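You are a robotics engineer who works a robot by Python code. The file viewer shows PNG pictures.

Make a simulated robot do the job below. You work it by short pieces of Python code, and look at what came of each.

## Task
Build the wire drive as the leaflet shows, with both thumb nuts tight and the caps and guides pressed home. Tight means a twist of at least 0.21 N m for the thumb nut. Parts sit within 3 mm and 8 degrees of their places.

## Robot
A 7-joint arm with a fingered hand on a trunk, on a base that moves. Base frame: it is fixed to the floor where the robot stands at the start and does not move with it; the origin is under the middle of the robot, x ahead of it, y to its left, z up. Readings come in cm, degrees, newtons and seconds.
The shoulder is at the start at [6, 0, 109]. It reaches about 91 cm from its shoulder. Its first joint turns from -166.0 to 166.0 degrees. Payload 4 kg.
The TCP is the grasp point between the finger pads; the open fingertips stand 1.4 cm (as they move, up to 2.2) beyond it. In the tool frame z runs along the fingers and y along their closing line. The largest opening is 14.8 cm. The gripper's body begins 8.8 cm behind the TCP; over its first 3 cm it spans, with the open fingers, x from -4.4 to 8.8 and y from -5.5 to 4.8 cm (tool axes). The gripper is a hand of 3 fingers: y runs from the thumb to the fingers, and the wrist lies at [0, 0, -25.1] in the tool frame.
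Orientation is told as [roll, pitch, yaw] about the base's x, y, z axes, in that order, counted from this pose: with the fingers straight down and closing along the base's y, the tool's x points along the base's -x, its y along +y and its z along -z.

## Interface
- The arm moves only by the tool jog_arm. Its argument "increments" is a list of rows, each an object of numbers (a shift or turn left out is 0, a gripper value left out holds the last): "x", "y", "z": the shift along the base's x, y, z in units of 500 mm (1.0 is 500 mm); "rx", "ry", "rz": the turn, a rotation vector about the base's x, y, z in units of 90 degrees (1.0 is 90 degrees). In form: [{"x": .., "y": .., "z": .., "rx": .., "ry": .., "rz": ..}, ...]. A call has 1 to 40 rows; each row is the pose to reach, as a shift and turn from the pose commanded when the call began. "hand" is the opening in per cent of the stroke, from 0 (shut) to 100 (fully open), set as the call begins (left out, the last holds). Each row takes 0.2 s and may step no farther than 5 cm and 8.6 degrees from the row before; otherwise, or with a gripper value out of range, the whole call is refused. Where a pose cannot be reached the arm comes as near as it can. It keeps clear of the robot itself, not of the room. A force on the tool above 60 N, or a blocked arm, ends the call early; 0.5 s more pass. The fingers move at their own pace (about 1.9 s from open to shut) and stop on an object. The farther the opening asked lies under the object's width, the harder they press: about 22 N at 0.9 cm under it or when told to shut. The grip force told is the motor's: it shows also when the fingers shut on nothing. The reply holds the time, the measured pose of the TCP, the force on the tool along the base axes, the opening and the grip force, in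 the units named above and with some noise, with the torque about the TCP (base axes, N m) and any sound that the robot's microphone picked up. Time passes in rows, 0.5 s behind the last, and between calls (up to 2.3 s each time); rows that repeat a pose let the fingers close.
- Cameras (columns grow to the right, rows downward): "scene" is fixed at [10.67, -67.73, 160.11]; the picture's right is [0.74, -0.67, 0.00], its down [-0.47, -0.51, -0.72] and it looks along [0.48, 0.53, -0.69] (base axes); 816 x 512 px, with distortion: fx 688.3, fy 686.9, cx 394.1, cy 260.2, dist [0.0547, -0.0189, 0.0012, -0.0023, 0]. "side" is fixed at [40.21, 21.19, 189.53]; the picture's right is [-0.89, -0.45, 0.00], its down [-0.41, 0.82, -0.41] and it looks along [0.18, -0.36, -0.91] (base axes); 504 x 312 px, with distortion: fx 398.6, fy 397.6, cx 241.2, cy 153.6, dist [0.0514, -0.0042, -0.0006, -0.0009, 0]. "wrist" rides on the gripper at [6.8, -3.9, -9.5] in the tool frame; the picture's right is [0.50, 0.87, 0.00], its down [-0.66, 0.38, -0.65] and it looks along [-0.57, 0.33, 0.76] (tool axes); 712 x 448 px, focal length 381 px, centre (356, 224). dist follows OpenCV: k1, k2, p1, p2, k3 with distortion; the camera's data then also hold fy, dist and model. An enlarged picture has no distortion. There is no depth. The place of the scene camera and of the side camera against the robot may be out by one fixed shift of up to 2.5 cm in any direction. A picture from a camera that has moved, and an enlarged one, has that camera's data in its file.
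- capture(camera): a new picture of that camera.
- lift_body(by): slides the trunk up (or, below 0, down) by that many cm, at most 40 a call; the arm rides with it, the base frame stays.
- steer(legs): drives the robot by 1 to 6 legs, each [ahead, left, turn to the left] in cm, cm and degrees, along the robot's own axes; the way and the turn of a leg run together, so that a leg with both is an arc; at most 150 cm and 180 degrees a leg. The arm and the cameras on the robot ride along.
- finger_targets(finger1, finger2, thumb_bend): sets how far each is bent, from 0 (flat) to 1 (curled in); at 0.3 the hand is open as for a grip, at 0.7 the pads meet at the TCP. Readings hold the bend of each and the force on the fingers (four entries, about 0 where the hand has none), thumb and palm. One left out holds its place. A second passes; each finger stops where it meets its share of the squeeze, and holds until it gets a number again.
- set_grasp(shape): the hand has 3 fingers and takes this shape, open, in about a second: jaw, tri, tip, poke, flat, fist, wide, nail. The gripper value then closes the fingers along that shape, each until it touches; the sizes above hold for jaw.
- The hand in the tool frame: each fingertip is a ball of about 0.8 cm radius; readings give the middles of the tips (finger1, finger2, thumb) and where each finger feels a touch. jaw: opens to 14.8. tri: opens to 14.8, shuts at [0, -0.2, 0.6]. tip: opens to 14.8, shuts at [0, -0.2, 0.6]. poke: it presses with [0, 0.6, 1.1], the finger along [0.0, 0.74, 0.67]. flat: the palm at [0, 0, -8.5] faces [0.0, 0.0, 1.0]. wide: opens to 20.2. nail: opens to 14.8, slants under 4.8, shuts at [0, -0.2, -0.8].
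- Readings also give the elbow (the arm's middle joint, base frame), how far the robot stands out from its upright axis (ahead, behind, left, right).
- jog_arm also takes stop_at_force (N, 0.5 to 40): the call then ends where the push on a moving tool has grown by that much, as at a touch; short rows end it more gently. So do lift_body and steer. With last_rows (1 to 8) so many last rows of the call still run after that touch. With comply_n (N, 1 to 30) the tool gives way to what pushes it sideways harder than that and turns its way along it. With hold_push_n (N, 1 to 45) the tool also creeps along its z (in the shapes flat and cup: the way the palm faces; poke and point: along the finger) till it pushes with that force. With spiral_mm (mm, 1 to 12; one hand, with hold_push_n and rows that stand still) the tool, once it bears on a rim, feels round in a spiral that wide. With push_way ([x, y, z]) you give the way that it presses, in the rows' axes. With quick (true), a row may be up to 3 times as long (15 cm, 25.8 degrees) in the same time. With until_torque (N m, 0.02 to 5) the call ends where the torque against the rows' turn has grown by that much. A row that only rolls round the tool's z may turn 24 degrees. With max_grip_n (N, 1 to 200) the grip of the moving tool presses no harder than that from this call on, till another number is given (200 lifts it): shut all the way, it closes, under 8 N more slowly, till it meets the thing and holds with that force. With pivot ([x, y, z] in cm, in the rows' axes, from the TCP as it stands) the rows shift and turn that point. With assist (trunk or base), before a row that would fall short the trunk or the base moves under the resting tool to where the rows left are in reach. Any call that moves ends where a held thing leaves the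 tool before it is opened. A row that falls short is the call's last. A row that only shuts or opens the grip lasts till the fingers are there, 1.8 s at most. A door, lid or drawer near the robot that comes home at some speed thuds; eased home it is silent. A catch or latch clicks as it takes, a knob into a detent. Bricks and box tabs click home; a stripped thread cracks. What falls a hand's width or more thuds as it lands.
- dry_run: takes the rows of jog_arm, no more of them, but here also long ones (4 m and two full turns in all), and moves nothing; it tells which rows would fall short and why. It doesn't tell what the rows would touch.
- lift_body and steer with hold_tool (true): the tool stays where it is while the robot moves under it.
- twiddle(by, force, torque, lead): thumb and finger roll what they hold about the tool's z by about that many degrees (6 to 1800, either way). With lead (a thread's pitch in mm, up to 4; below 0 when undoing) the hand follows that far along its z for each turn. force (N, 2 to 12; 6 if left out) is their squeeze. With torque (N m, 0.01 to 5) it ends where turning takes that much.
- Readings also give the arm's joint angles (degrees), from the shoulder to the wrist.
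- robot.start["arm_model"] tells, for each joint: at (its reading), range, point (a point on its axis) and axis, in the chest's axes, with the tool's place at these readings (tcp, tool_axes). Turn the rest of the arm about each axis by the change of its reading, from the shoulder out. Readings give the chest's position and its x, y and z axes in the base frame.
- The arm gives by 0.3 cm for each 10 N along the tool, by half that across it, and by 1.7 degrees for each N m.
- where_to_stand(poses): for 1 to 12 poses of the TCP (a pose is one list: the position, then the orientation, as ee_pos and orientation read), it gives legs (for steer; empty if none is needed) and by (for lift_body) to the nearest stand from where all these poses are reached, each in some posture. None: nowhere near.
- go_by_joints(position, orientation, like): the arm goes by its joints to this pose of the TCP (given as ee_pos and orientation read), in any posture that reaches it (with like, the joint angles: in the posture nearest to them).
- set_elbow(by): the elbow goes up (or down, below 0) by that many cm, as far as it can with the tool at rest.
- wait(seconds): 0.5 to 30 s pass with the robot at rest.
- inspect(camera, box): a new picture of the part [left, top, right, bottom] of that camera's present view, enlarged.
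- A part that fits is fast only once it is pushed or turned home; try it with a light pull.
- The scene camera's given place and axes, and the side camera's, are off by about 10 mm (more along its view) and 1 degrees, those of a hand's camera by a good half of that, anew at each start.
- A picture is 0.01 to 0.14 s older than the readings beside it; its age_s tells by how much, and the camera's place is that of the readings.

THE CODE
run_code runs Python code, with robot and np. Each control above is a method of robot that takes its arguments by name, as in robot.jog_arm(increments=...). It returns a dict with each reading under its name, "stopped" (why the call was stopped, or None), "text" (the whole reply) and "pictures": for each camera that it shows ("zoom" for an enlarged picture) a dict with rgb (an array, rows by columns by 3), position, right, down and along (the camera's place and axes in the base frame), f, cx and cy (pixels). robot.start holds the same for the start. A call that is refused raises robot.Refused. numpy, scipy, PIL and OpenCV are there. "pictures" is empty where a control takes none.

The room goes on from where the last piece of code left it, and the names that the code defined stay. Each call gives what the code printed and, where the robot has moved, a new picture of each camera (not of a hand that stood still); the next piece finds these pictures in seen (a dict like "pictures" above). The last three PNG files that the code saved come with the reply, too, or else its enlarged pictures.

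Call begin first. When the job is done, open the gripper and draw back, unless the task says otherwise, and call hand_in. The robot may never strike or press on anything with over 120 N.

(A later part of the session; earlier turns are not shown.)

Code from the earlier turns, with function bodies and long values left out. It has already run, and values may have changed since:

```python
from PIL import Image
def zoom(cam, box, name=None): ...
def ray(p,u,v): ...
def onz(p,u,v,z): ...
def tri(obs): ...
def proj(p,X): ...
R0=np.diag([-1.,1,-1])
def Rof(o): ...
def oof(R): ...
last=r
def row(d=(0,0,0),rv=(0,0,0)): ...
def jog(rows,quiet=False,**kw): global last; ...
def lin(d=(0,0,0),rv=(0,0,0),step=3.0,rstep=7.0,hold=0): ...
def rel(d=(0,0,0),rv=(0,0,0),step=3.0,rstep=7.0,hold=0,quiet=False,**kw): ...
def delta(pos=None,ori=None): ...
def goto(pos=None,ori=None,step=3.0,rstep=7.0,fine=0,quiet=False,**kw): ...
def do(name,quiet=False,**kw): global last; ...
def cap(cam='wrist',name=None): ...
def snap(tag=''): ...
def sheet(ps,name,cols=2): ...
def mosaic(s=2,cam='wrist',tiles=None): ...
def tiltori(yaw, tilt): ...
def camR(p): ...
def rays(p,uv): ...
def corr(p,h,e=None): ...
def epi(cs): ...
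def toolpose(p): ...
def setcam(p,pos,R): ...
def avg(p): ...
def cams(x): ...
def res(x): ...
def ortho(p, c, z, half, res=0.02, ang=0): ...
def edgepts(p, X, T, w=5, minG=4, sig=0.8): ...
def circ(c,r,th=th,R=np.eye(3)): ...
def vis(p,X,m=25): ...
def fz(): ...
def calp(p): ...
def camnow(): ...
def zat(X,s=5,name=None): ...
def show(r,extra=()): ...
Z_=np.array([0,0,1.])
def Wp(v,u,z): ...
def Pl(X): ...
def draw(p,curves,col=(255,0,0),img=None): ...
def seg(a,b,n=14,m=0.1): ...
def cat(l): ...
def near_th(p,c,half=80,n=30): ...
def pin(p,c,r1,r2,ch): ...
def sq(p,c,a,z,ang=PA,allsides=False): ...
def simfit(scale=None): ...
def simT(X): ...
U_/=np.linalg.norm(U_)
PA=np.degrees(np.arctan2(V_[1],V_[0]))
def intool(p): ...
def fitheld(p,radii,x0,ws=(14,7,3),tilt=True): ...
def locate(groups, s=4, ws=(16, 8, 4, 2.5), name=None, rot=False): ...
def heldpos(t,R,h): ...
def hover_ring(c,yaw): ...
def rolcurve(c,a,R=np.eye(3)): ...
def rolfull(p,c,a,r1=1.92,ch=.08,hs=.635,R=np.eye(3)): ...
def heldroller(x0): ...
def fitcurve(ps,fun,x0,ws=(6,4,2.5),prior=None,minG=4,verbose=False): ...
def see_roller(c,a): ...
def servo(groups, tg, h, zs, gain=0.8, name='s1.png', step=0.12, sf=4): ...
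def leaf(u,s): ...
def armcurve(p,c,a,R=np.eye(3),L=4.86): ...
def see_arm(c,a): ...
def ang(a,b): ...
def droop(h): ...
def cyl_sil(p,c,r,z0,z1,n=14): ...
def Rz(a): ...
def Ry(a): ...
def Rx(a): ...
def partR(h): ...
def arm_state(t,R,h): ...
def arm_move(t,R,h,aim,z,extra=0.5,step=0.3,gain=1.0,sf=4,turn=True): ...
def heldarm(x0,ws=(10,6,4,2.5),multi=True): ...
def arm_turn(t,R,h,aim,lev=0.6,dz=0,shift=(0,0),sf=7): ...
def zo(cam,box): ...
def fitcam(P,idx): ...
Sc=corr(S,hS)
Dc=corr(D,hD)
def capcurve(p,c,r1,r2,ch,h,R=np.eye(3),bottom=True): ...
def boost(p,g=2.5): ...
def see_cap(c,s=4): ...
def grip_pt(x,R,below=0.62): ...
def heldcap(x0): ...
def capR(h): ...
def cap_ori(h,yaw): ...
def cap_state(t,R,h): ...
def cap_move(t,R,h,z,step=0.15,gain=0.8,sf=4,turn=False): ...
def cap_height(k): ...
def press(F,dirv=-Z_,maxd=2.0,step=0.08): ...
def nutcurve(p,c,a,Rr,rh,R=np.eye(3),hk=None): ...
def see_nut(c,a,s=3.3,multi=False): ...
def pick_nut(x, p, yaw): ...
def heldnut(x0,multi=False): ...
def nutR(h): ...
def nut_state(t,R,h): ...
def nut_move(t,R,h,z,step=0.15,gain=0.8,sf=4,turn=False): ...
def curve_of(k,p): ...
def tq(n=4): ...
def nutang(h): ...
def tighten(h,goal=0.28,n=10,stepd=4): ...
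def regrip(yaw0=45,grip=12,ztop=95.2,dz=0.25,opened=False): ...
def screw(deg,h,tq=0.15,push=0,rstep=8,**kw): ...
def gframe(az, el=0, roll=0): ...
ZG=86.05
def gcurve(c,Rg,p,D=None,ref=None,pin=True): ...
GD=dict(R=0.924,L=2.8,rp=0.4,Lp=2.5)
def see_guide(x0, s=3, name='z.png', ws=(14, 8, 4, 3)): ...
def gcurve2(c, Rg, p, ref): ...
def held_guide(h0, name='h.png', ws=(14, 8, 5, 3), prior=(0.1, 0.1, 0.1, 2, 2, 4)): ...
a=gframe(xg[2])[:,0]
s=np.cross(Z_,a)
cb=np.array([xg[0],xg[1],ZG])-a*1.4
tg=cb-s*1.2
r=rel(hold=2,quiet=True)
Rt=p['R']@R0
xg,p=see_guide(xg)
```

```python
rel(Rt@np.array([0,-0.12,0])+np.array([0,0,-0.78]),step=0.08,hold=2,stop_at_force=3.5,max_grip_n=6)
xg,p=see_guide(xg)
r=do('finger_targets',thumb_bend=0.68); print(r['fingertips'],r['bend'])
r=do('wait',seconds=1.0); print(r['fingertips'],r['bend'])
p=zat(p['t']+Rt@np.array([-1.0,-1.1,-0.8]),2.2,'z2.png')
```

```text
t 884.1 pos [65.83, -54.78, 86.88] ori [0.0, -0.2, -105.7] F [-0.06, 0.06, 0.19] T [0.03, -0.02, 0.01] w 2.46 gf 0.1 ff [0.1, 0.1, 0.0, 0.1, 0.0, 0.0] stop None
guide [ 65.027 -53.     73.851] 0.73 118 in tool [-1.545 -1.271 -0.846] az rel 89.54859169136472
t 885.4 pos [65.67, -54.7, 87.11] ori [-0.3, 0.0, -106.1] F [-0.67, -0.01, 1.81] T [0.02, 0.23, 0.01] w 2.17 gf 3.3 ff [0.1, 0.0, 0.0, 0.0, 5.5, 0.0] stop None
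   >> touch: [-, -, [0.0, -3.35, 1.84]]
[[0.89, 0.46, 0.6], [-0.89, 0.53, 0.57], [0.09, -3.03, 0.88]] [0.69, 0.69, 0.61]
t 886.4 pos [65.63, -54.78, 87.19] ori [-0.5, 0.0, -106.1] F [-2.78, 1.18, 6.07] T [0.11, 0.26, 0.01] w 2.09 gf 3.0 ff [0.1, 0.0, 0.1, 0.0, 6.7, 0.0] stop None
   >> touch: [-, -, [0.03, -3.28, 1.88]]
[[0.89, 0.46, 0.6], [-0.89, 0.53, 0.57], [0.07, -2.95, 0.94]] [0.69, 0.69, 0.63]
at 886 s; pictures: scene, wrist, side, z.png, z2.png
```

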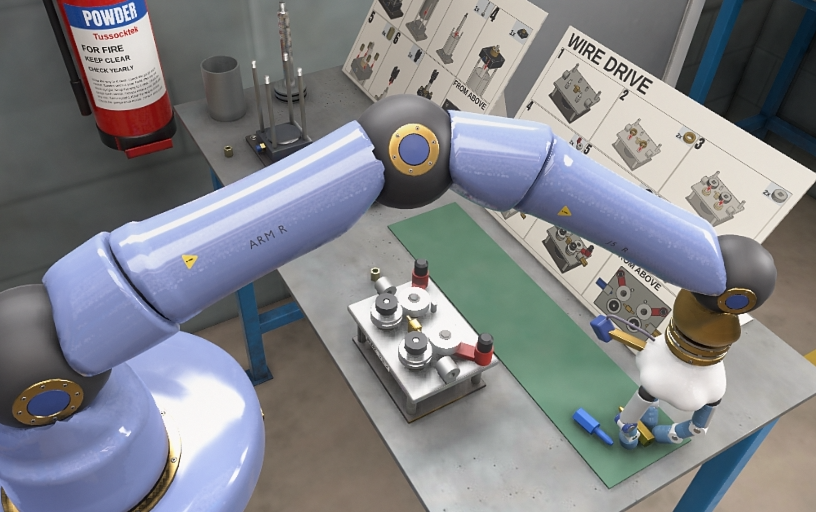

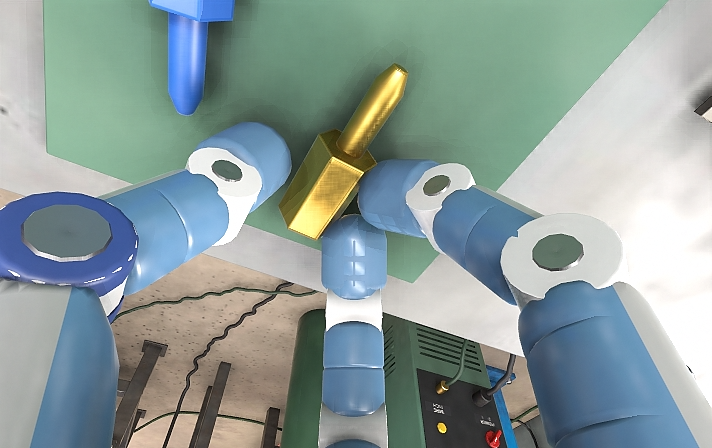

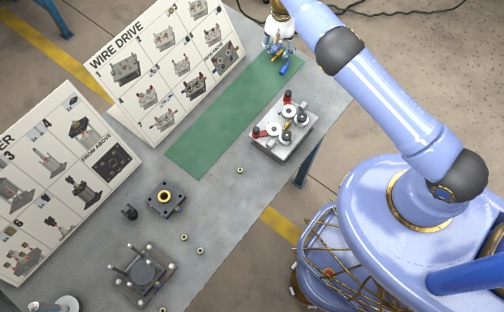

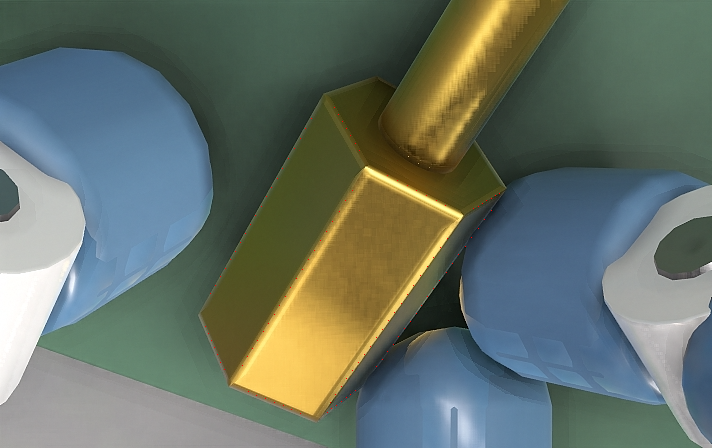

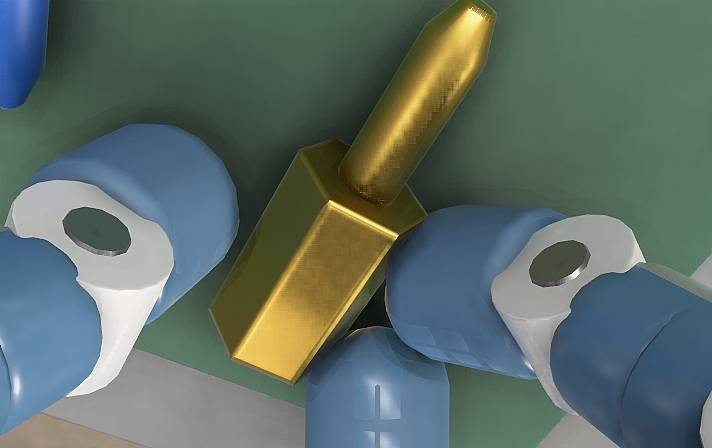

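```python
r=do('finger_targets',thumb_bend=0.56); print(r['fingertips'],r['bend'])
rel((0,0,0.15),step=0.08,hold=3)
for b in (0.58,0.60,0.62):
    r=do('finger_targets',thumb_bend=b); print(r['fingertips'],r['bend'])
p=zat(p['t']+Rt@np.array([-1.0,-1.1,-0.8]),2.2,'z2.png')
```

```text
t 887.6 pos [65.9, -54.71, 86.97] ori [-0.1, 0.0, -106.0] F [0.0, -0.45, 3.83] T [0.02, 0.13, 0.02] w 2.95 gf 1.9 ff [0.0, 0.0, 0.1, 0.0, 3.7, 0.1] stop None
   >> touch: [-, -, [0.0, -4.18, 1.71]]
[[0.89, 0.46, 0.6], [-0.89, 0.53, 0.57], [-0.02, -3.77, 0.77]] [0.69, 0.69, 0.56]
t 889.1 pos [65.77, -54.75, 87.09] ori [0.0, 0.0, -106.1] F [0.01, 0.04, -0.07] T [0.01, 0.0, -0.02] w 2.66 gf 0.0 ff [0.0, 0.0, 0.1, 0.0, 0.1, 0.0] stop None
t 890.0 pos [65.77, -54.75, 87.09] ori [0.0, 0.0, -106.1] F [0.02, 0.12, 0.0] T [-0.01, 0.0, 0.01] w 2.35 gf 0.1 ff [0.1, 0.0, 0.0, 0.0, 0.1, 0.0] stop None
[[0.89, 0.46, 0.6], [-0.89, 0.53, 0.57], [0.01, -3.18, 0.63]] [0.69, 0.69, 0.57]
t 891.3 pos [65.76, -54.75, 87.09] ori [-0.1, 0.0, -106.1] F [-0.34, 0.08, 0.01] T [-0.02, 0.0, 0.03] w 1.69 gf 0.4 ff [0.2, 0.1, 0.0, 0.0, 0.7, 0.0] stop None
   >> touch: [-, -, [-0.03, -1.99, 0.85]]
[[0.89, 0.46, 0.6], [-0.89, 0.53, 0.57], [0.03, -2.6, 0.5]] [0.69, 0.69, 0.6]
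t 892.6 pos [65.77, -54.75, 87.12] ori [-0.1, 0.0, -106.1] F [-0.52, 0.24, 0.95] T [-0.02, 0.0, 0.0] w 1.51 gf 2.8 ff [0.8, 1.6, 0.1, 0.1, 2.0, 0.0] stop None
   >> touch: [[0.93, -0.15, 0.84], [-0.83, -0.02, 0.92], [0.01, -1.87, 0.97]]
[[0.88, 0.44, 0.47], [-0.87, 0.44, 0.6], [-0.02, -2.42, 0.62]] [0.69, 0.69, 0.61]
at 893 s; pictures: scene, wrist, side, z2.png
```

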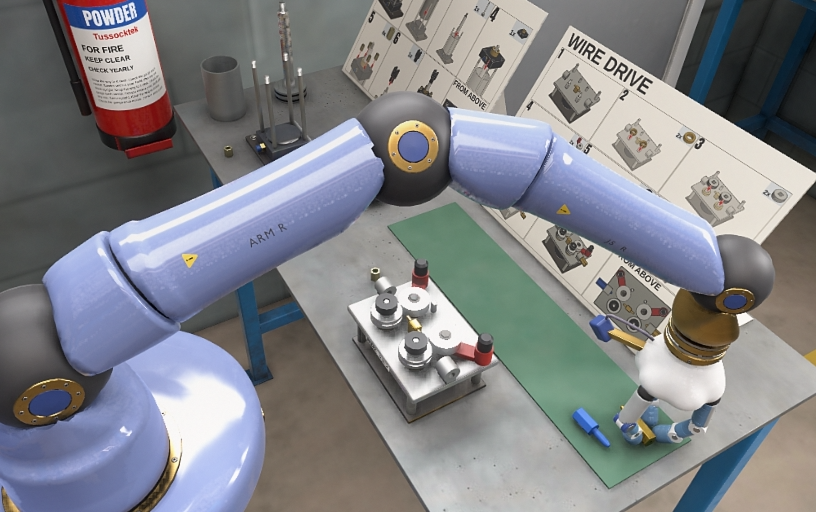

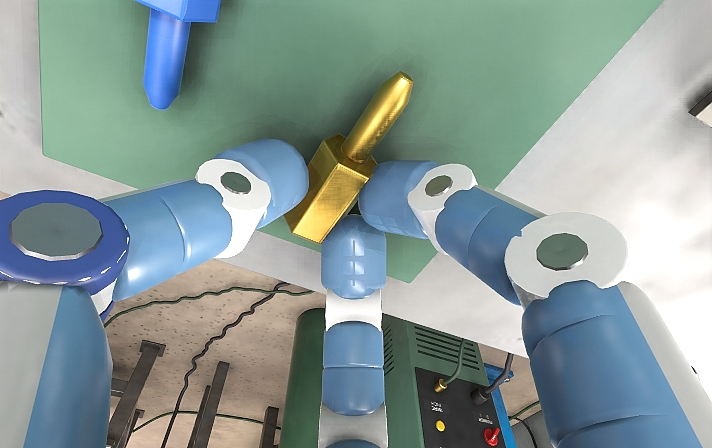

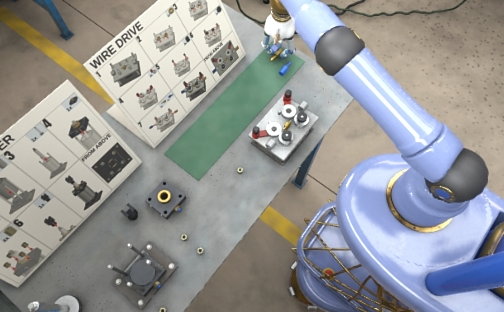

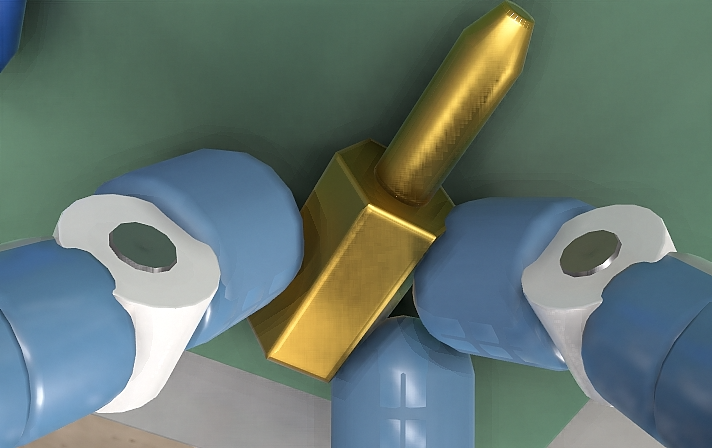

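```python
r=do('finger_targets',thumb_bend=0.595); print(r['fingertips'],r['bend'])
rel((0,0,-0.2),step=0.05,hold=3)
for b in (0.605,0.615,0.63,0.65):
    r=do('finger_targets',thumb_bend=b); print(r['fingertips'],r['bend'])
    if r['ft_force'][2]>3: break
p=zat(p['t']+Rt@np.array([-1.3,-1.1,-0.8]),2.1,'z2.png')
```

```text
t 893.6 pos [65.77, -54.76, 87.09] ori [0.0, 0.0, -106.1] F [0.63, -0.14, 0.4] T [0.0, -0.06, 0.0] w 1.85 gf 0.2 ff [0.3, 0.2, 0.0, 0.0, 0.0, 0.1] stop None
   >> touch: [[0.89, -0.27, 0.96], -, -]
[[0.91, 0.51, 0.57], [-0.87, 0.44, 0.6], [0.01, -2.7, 0.59]] [0.69, 0.69, 0.59]
t 895.5 pos [65.8, -54.79, 86.88] ori [0.0, 0.0, -106.1] F [-0.34, 0.2, 1.8] T [0.01, -0.02, -0.01] w 1.85 gf 2.5 ff [0.4, 3.4, 0.0, 0.1, 1.7, 0.0] stop None
   >> touch: [[0.93, -0.18, 0.77], [-0.68, 0.17, 1.32], [0.0, -2.05, 0.66]]
t 896.8 pos [65.82, -54.78, 86.83] ori [-0.1, 0.0, -106.1] F [-0.51, 0.23, 2.5] T [0.0, 0.03, 0.0] w 1.92 gf 1.4 ff [1.6, 0.9, 0.1, 0.1, 0.2, 0.0] stop None
   >> touch: [[0.79, 0.19, 1.25], [-0.84, 0.27, 1.25], -]
[[0.86, 0.55, 0.68], [-0.84, 0.53, 0.62], [-0.01, -2.81, 0.53]] [0.69, 0.69, 0.58]
t 898.1 pos [65.77, -54.78, 86.86] ori [-0.2, 0.0, -106.1] F [-0.99, 0.43, 3.4] T [0.04, 0.04, 0.0] w 1.78 gf 1.9 ff [0.6, 0.5, 0.0, 0.1, 3.7, 0.1] stop None
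   >> touch: [[0.85, -0.11, 0.73], [-0.99, -0.03, 0.68], [-0.02, -2.43, 1.05]]
[[0.93, 0.65, 0.56], [-1.08, 0.57, 0.62], [-0.02, -2.61, 0.62]] [0.69, 0.68, 0.61]
t 899.0 pos [65.55, -54.87, 86.88] ori [-0.3, 0.0, -106.0] F [-2.05, 1.05, 3.72] T [0.04, 0.16, 0.01] w 1.76 gf 3.4 ff [0.9, 0.5, 0.0, 0.1, 6.1, 0.0] stop None
   >> touch: [[0.9, 0.03, 0.8], [-1.1, 0.06, 0.78], [-0.02, -2.34, 1.4]]
[[0.93, 0.65, 0.56], [-1.05, 0.75, 0.72], [0.01, -2.48, 0.63]] [0.68, 0.67, 0.62]
at 899 s; pictures: scene, wrist, side, z2.png
```

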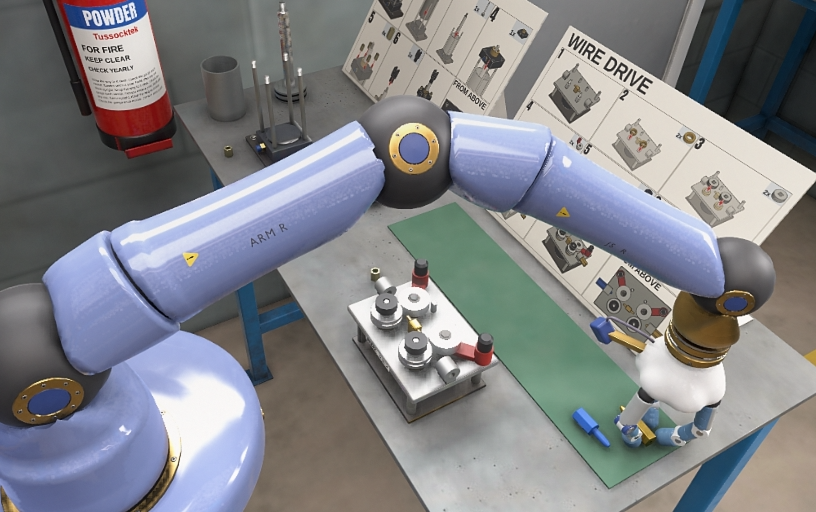

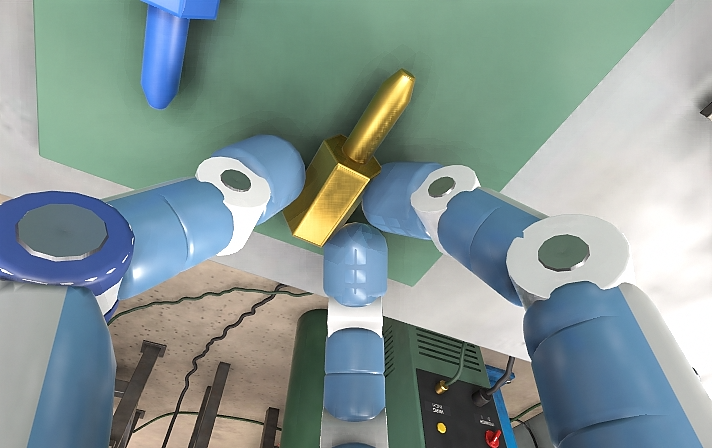

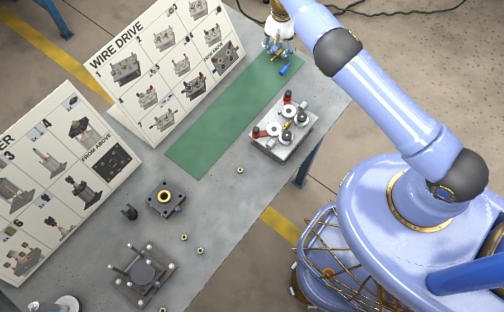

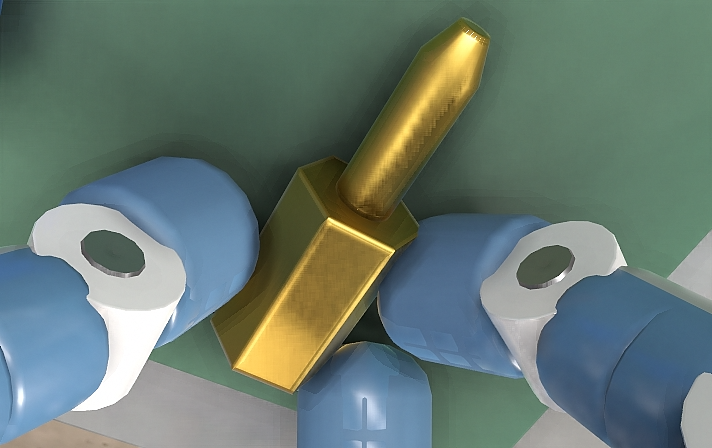

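```python
r=rel((0,0,0.12),step=0.04,hold=3); print(r['fingertips'],r['bend'])
r=do('finger_targets',finger1=0.70,finger2=0.70,thumb_bend=0.64); print(r['fingertips'],r['bend'])
r=do('wait',seconds=1.0); print(r['fingertips'],r['bend'])
p=zat(p['t']+Rt@np.array([-1.3,-1.1,-0.8]),2.1,'z2.png')
```

```text
t 900.3 pos [65.82, -54.85, 86.82] ori [-0.1, -0.1, -106.0] F [-0.66, -0.3, 0.69] T [-0.03, 0.03, -0.02] w 1.75 gf 1.9 ff [1.0, 0.8, 0.0, 0.1, 2.6, 0.0] stop None
   >> touch: [[0.9, 0.06, 0.79], [-1.16, 0.05, 0.76], [-0.01, -1.86, 0.89]]
[[0.86, 0.68, 0.53], [-1.21, 0.76, 0.54], [-0.06, -2.38, 0.63]] [0.68, 0.67, 0.63]
t 901.2 pos [65.84, -54.74, 87.08] ori [0.0, -0.1, -106.1] F [-0.07, 0.05, 1.42] T [0.03, -0.02, -0.04] w 1.56 gf 5.7 ff [3.3, 2.9, 0.0, 0.0, 5.6, 0.0] stop None
   >> touch: [[0.85, 0.15, 0.93], [-1.11, 0.18, 0.92], [-0.06, -1.72, 0.83]]
[[0.9, 0.73, 0.69], [-1.13, 0.75, 0.77], [-0.08, -2.35, 0.76]] [0.68, 0.67, 0.63]
t 902.2 pos [65.84, -54.74, 87.07] ori [0.0, -0.1, -106.1] F [0.74, -0.41, 1.81] T [0.0, -0.01, -0.01] w 1.56 gf 6.0 ff [3.5, 3.0, 0.1, 0.1, 5.6, 0.0] stop None
   >> touch: [[0.89, 0.08, 0.93], [-1.07, 0.14, 0.91], [0.0, -1.68, 0.83]]
[[0.9, 0.73, 0.69], [-1.13, 0.75, 0.77], [0.0, -2.3, 0.57]] [0.68, 0.66, 0.63]
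at 902 s; pictures: scene, wrist, side, z2.png
```

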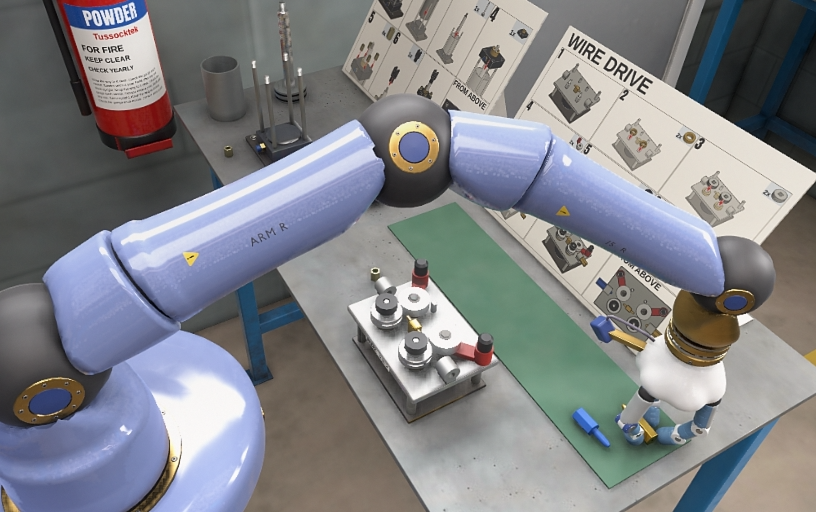

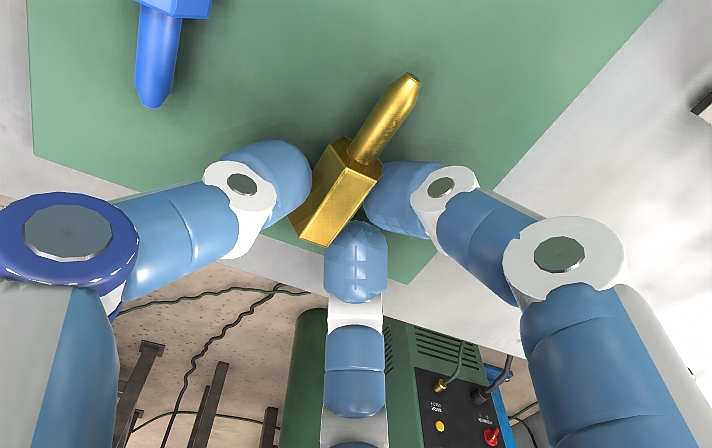

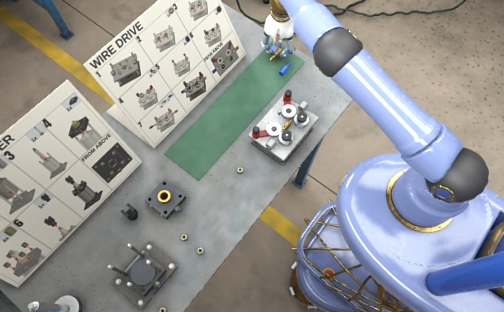

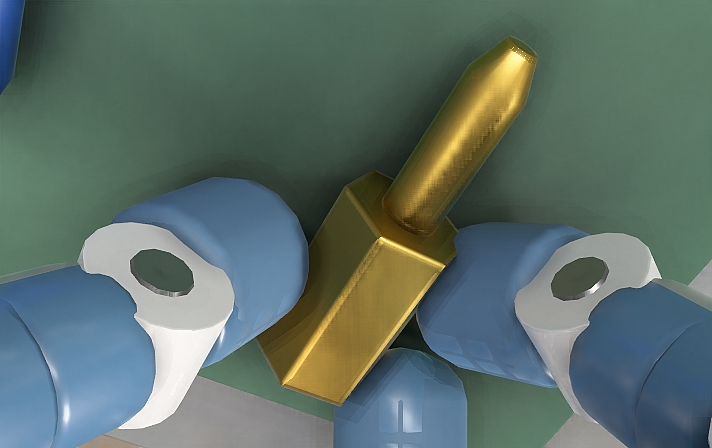

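```python
GD['rt']=0.2
def gcurve3(c,Rg,p,front=True):
    D=GD; a=Rg[:,0]; cam=np.array(p['position']); out=[]; L=D['L']
    P=[c+D['R']*(np.cos(t)*Rg[:,1]+np.sin(t)*Rg[:,2]) for t in np.radians(np.arange(6)*60.)]
    if front:
        out+=[seg(P[0],P[0]-a*0.9,n=8),seg(P[0]-a*2.3,P[0]-a*L,n=4),seg(P[1],P[1]-a*L,n=16),seg(P[2],P[2]-a*L,n=16)]
        for i in (5,0,1,2): out.append(seg(P[i],P[(i+1)%6],n=8,m=.2))
        for i in (0,1): out.append(seg(P[i]-a*L,P[i+1]-a*L,n=8,m=.2))
    else:
        out+=[seg(P[3],P[3]-a*0.7,n=6),seg(P[3]-a*2.0,P[3]-a*L,n=6),seg(P[1],P[1]-a*L,n=16),seg(P[2],P[2]-a*L,n=16)]
        for i in (0,1,2,3,4): out.append(seg(P[i]-a*L,P[(i+1)%6]-a*L,n=8,m=.2))
        for i in (1,2): out.append(seg(P[i],P[i+1],n=8,m=.2))
    d=cam-c; d=d-(d@a)*a; dn=np.linalg.norm(d); d/=dn; s=np.cross(a,d); k=min(D['rp']/dn,.9)
    for sg in (1,-1):
        o=c+D['rp']*(k*d+sg*np.sqrt(1-k*k)*s); out.append(seg(o+a*(0.6 if front else 0.8),o+a*(D['Lp']-0.7),n=24,m=0))
    return cat(out)
def held_guide(h0,name='h.png',ws=(14,8,5,3),prior=(.1,.1,.1,2,2,4),front=True,s=2.1,p=None):
    t,R=np.array(last['ee_pos']),Rof(last['orientation'])
    if p is None: p=zat(t+R@R0@(np.array(h0[:3])+gframe(*h0[3:])[:,0]*0.1),s)
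    q=intool(p)
    fun=lambda x,p: gcurve3(x[:3],gframe(*x[3:]),p,front)
    x,e,n=fitcurve([q],fun,h0,ws=ws,prior=prior)
    tipc=circ(x[:3]+gframe(*x[3:])[:,0]*GD['Lp'],GD['rt'],R=gframe(*x[3:])[:,[1,2,0]])[0]
    im=draw(q,[fun(x,q)[0],tipc]); Image.fromarray(im).save(name)
    print('held',x,e,n,'tip',x[:3]+gframe(*x[3:])[:,0]*2.5); return x
hg=held_guide([-1.5,-0.8,-0.95,180,0,0],name='h0.png',ws=(20,12,8,5,3))
r=rel((0,0,0.8),step=0.2,hold=3); print(r['fingertips'],r['bend'])
hg=held_guide(hg,ws=(20,12,8,5,3))
```

```text
held [ -1.637  -0.787  -0.878 180.442   0.613   3.135] 0.21 128 tip [-4.137 -0.806 -0.851]
t 903.7 pos [65.89, -54.81, 87.61] ori [0.0, -0.1, -106.1] F [-0.29, -0.16, -0.59] T [0.06, -0.01, 0.03] w 1.57 gf 4.3 ff [2.5, 2.1, 0.0, 0.0, 5.1, 0.1] stop None
   >> touch: [[0.98, 0.07, 0.93], [-1.18, 0.06, 0.92], [0.06, -1.7, 0.81]]
[[0.9, 0.73, 0.69], [-1.14, 0.66, 0.65], [0.0, -2.3, 0.57]] [0.68, 0.66, 0.63]
held [ -1.63   -0.77   -0.98  180.198  -1.462   5.517] 0.33 126 tip [-4.129 -0.779 -1.044]
at 904 s; pictures: scene, wrist, side, h0.png, h.png
```

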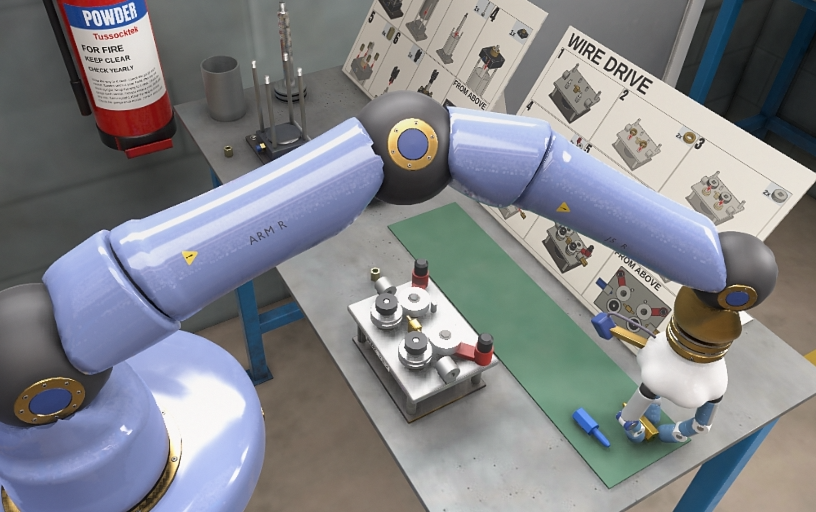

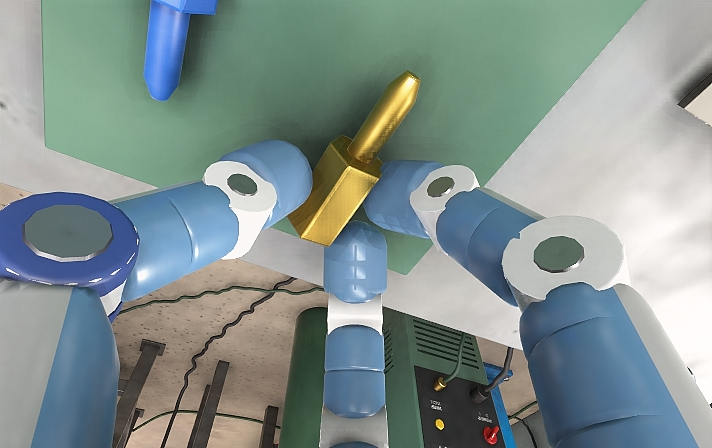

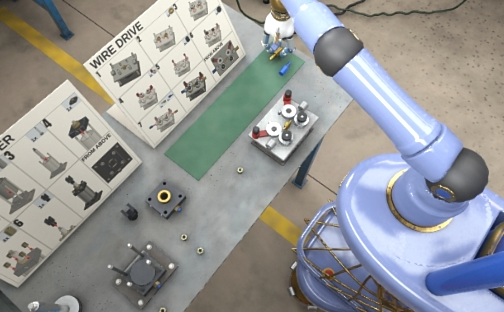

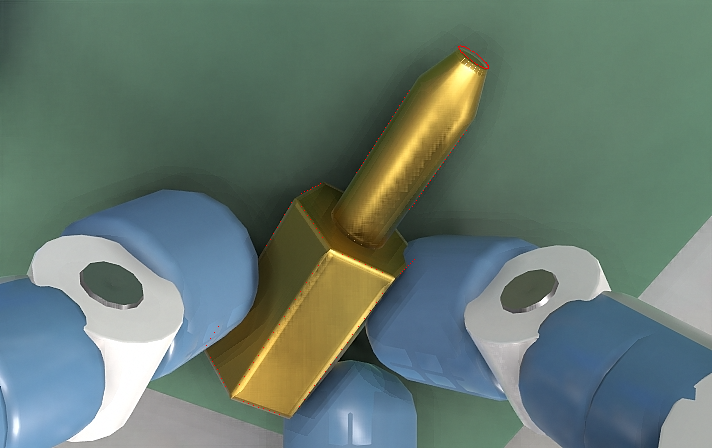

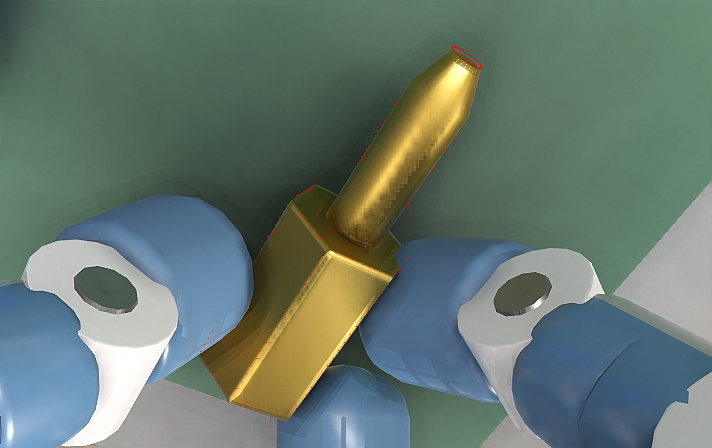

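```python
GD['Lp']=2.42
for i in range(3):
    r=do('wait',seconds=5); print(r['fingertips'],r['bend'])
    hg=held_guide(hg,ws=(10,6,4,3))
```

```text
t 908.7 pos [65.89, -54.81, 87.61] ori [0.0, -0.1, -106.1] F [-0.11, 0.09, -0.5] T [0.01, 0.01, -0.03] w 1.57 gf 4.9 ff [2.5, 2.2, 0.0, 0.1, 5.1, 0.0] stop None
   >> touch: [[0.93, 0.11, 0.93], [-1.21, 0.09, 1.03], [0.0, -1.7, 0.85]]
[[0.9, 0.73, 0.69], [-1.14, 0.66, 0.65], [0.0, -2.3, 0.57]] [0.68, 0.66, 0.63]
held [ -1.627  -0.768  -0.986 180.165  -1.476   5.562] 0.35 130 tip [-4.126 -0.775 -1.05 ]
t 913.7 pos [65.89, -54.81, 87.61] ori [0.0, -0.1, -106.1] F [-0.04, -0.01, -0.45] T [0.02, 0.04, 0.0] w 1.57 gf 5.0 ff [2.5, 2.0, 0.1, 0.0, 5.1, 0.1] stop None
   >> touch: [[0.87, 0.06, 0.87], [-1.1, 0.06, 0.94], [-0.03, -1.75, 0.76]]
[[0.9, 0.73, 0.69], [-1.14, 0.66, 0.65], [0.0, -2.3, 0.57]] [0.68, 0.66, 0.63]
held [ -1.622  -0.767  -0.993 180.175  -1.534   5.617] 0.4 128 tip [-4.121 -0.774 -1.06 ]
t 918.7 pos [65.89, -54.81, 87.61] ori [0.0, -0.1, -106.1] F [0.04, 0.02, -0.52] T [-0.03, -0.01, -0.02] w 1.57 gf 4.9 ff [2.5, 2.0, 0.0, 0.0, 5.1, 0.1] stop None
   >> touch: [[0.82, 0.07, 0.94], [-1.23, 0.1, 0.97], [0.05, -1.74, 0.79]]
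[[0.9, 0.73, 0.69], [-1.14, 0.66, 0.65], [0.0, -2.3, 0.57]] [0.68, 0.66, 0.63]
held [ -1.624  -0.767  -0.99  180.185  -1.548   5.557] 0.38 128 tip [-4.124 -0.775 -1.058]
at 919 s; pictures: scene, wrist, side, h.png
```

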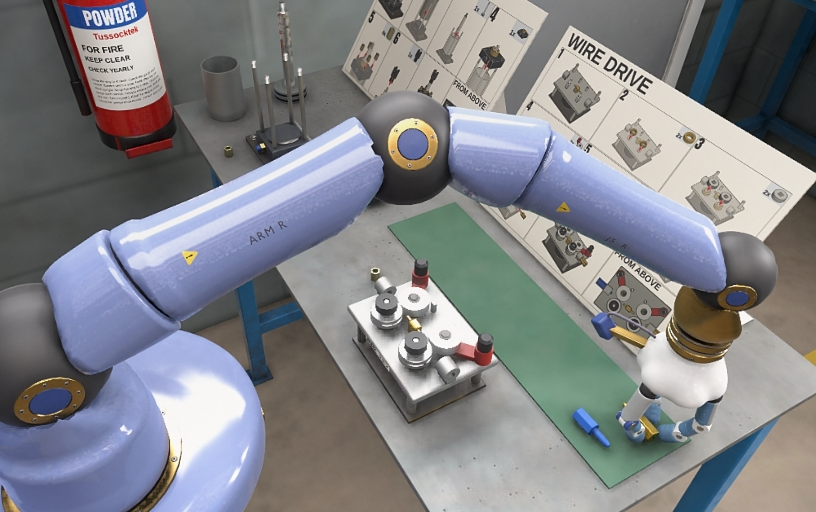

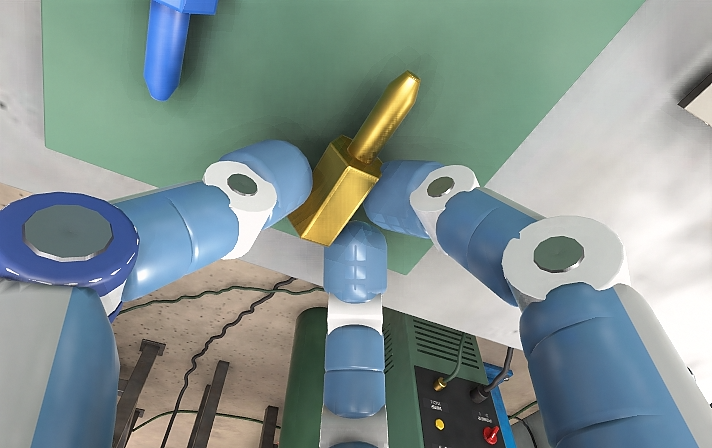

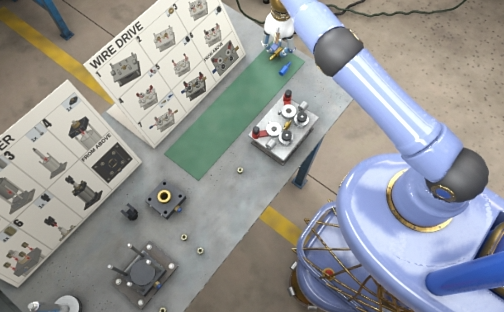

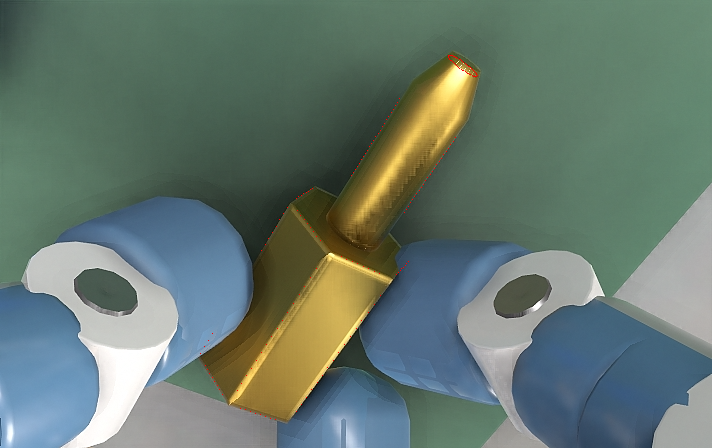

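```python
VB,ZB=2.04,92.615
def guide_target(h,side,gap,rollc=0.0,dz=0):
    # side -1: right boss (pin along +u); gap: shoulder to the boss's outer face
    Rgt=gframe(PA-90*side,0,rollc); Ru=Rgt@gframe(*h[3:]).T
    c=Wp(VB,side*(8.4+gap),ZB+dz); return c-Ru@np.array(h[:3]),oof(Ru@R0.T)
tt,oo=guide_target(hg,-1,5.5,rollc=1.5); print(tt,oo,Pl(tt))
rel((0,0,6.0),step=0.8)
goto(tt,oo,step=1.5)
hg=held_guide(hg,ws=(10,6,4,3))
```

```text
[ 48.814 -44.018  93.612] [   4.054    1.557 -102.341] [  2.733 -15.553  93.612]
t 920.7 pos [65.82, -54.96, 93.85] ori [0.0, -0.1, -106.1] F [0.6, 0.0, -0.2] T [0.0, -0.02, 0.01] w 1.56 gf 5.1 ff [2.4, 2.0, 0.1, 0.0, 5.0, 0.0] stop None
   >> touch: [[0.89, 0.09, 0.88], [-1.24, 0.09, 1.02], [0.1, -1.65, 0.86]]
t 924.1 pos [48.74, -43.86, 93.62] ori [3.9, 1.6, -102.2] F [0.1, -1.1, -0.5] T [-0.04, 0.0, 0.02] w 1.56 gf 4.6 ff [2.2, 2.1, 0.1, 0.1, 4.6, 0.0] stop None
   >> touch: [[0.97, 0.13, 0.87], [-1.23, 0.08, 1.01], [0.02, -1.68, 0.77]]
held [ -1.59   -0.753  -1.122 179.762  -3.681   6.991] 0.24 130 tip [-4.085 -0.742 -1.282]
at 924 s; pictures: scene, wrist, side, h.png
```

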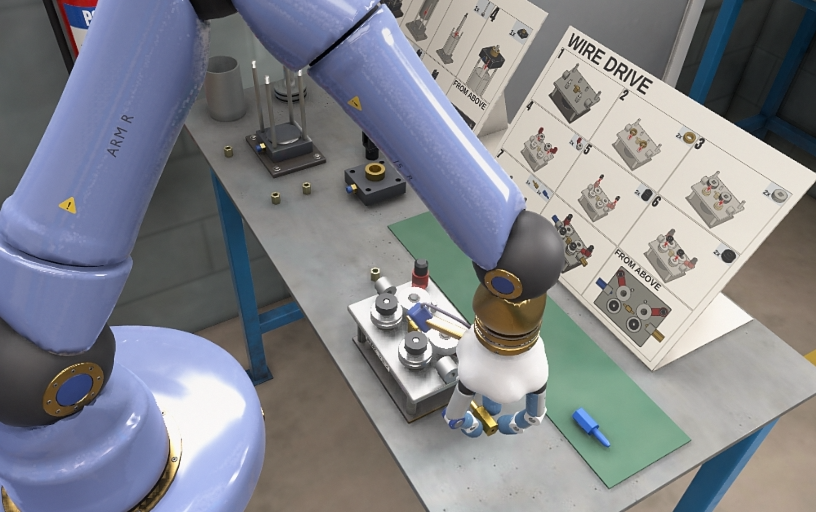

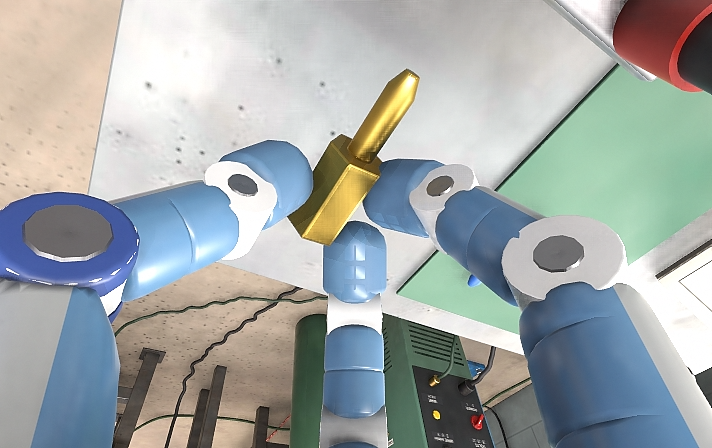

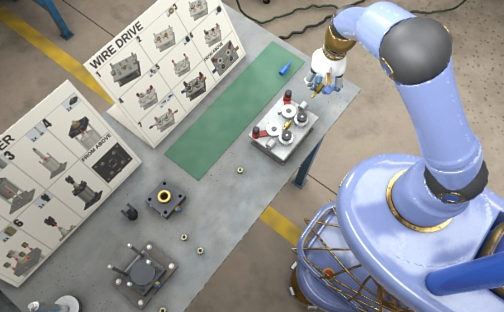

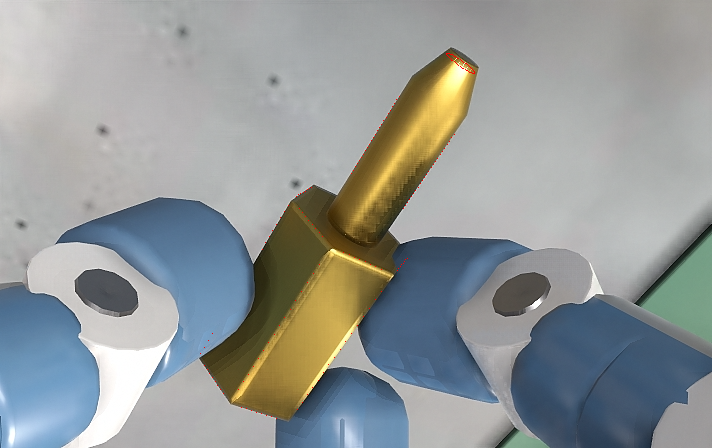

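```python
hb=np.array([-1.61,-0.76,-1.0,180.0,-2.0,6.0])
tt,oo=guide_target(hb,-1,3.3,rollc=1.5)
goto(tt,oo,step=0.4,stop_at_force=4)
rel(hold=2,quiet=True)
print(Sc.keys() if isinstance(Sc,dict) else type(Sc))
X=Wp(VB,-9.8,ZB); u,v=proj(Sc,X)[0]; ps=zoom('scene',[int(u-51),int(v-32),int(u+51),int(v+32)],'sc.png'); print({k:ps[k] for k in ps if k!='rgb'})
u,v=proj(Dc,X)[0]; pd=zoom('side',[int(u-42),int(v-26),int(u+42),int(v+26)],'sd.png')
print({k:Sc[k] for k in Sc if k not in('rgb','_g')})
```

```text
t 925.8 pos [49.19, -41.59, 93.36] ori [4.7, 2.0, -102.2] F [0.1, -0.7, -0.4] T [-0.03, -0.01, 0.01] w 1.51 gf 4.5 ff [2.3, 2.0, 0.1, 0.0, 4.7, 0.1] stop None
   >> touch: [[0.87, 0.13, 0.89], [-1.23, 0.04, 1.02], [0.07, -1.7, 0.81]]
dict_keys(['position', 'right', 'down', 'along', 'f', 'cx', 'cy', 'fy', 'dist', 'model', 'age_s', 'rgb'])
{'position': array([ 10.67, -67.73, 160.11]), 'right': array([ 0.741, -0.671,  0.   ]), 'down': array([-0.465, -0.514, -0.721]), 'along': array([ 0.484,  0.534, -0.693]), 'f': 5499.2, 'cx': -102.1, 'cy': -725.4, 'age_s': 0.035}
{'position': array([ 11.574, -67.378, 156.566]), 'right': array([ 0.745, -0.667,  0.021]), 'down': array([-0.449, -0.524, -0.723]), 'along': array([ 0.494,  0.529, -0.69 ]), 'f': 688.3, 'cx': 394.1, 'cy': 260.2, 'fy': 686.9, 'dist': array([ 0.055, -0.019,  0.001, -0.002,  0.   ]), 'model': 'radial', 'age_s': 0.019}
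at 927 s; pictures: scene, wrist, side, sc.png, sd.png
```

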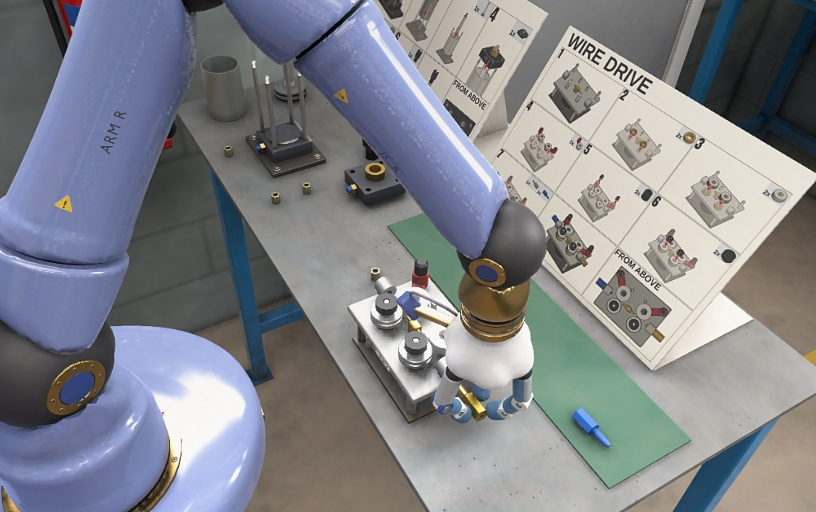

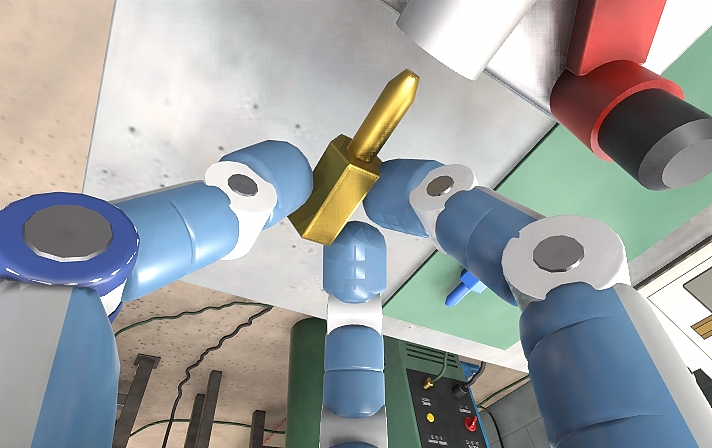

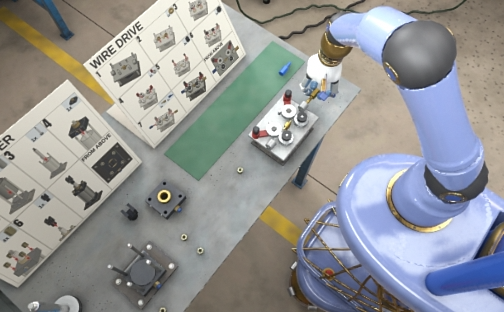

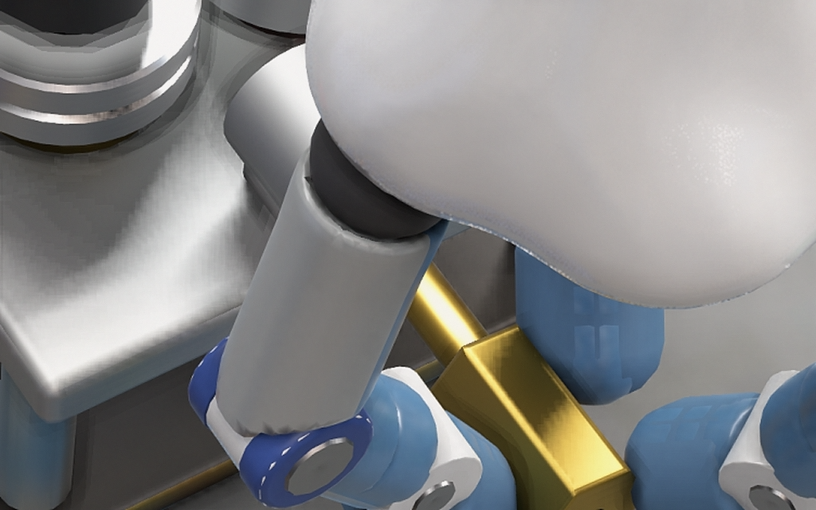

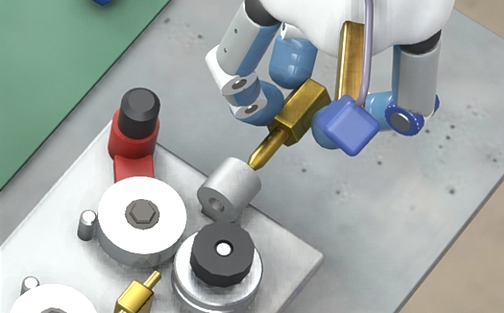

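```python
def room(cam,X,w):
    C=Sc if cam=='scene' else Dc; u,v=proj(C,X)[0]; h=w*0.625
    p=zoom(cam,[int(u-w/2),int(v-h/2),int(u-w/2)+w,int(v-h/2)+int(h)])
    return setcam(p,C['position'],np.c_[C['right'],C['down'],C['along']])
def boss_curves(side,p,parts='sio',r=1.1):
    cam=np.array(p['position']); out=[]; a=U_*side
    ci,co=Wp(VB,side*6.4,ZB),Wp(VB,side*8.4,ZB)
    d=cam-ci; d=d-(d@a)*a; dn=np.linalg.norm(d); d/=dn; s=np.cross(a,d); k=r/dn
    if 's' in parts:
        for sg in (1,-1):
            o=r*(k*d+sg*np.sqrt(1-k*k)*s); out.append(seg(ci+o,co+o,n=16))
    tt_=np.radians(np.linspace(-78,78,30))
    for key,c in (('i',ci),('o',co)):
        if key in parts: out.append((c+r*(np.cos(tt_)[:,None]*d+np.sin(tt_)[:,None]*s),-np.sin(tt_)[:,None]*d+np.cos(tt_)[:,None]*s))
    return cat(out)
pw=zat(Wp(VB,-8.6,ZB),2.6); pw2=zat(Wp(7.25,-7.2,94),2.6)
ps=room('scene',Wp(VB,-10.5,ZB),128); pd=room('side',Wp(VB,-9.5,ZB),72)
cw=heldpos(pw['t'],pw['R'],hb); Rg=pw['R']@R0@gframe(*hb[3:]); print(Pl(cw),Pl(cw+Rg[:,0]*2.42))
i1=draw(pw,[boss_curves(-1,pw)[0],gcurve3(cw,Rg,pw)[0]]); i2=draw(pw2,[curve_of('cpR',pw2)[0],curve_of('hbR',pw2)[0]])
sheet([i1,i2],'a.png')
Image.fromarray(draw(ps,[boss_curves(-1,ps)[0],gcurve(cw,Rg,ps)[0]])).save('b.png')
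Image.fromarray(draw(pd,[boss_curves(-1,pd)[0],gcurve(cw,Rg,pd)[0]])).resize((1008,626)).save('c.png')
```

```text
[  1.951 -11.575  92.363] [ 1.955 -9.155 92.364]
at 927 s; pictures: a.png, b.png, c.png
```

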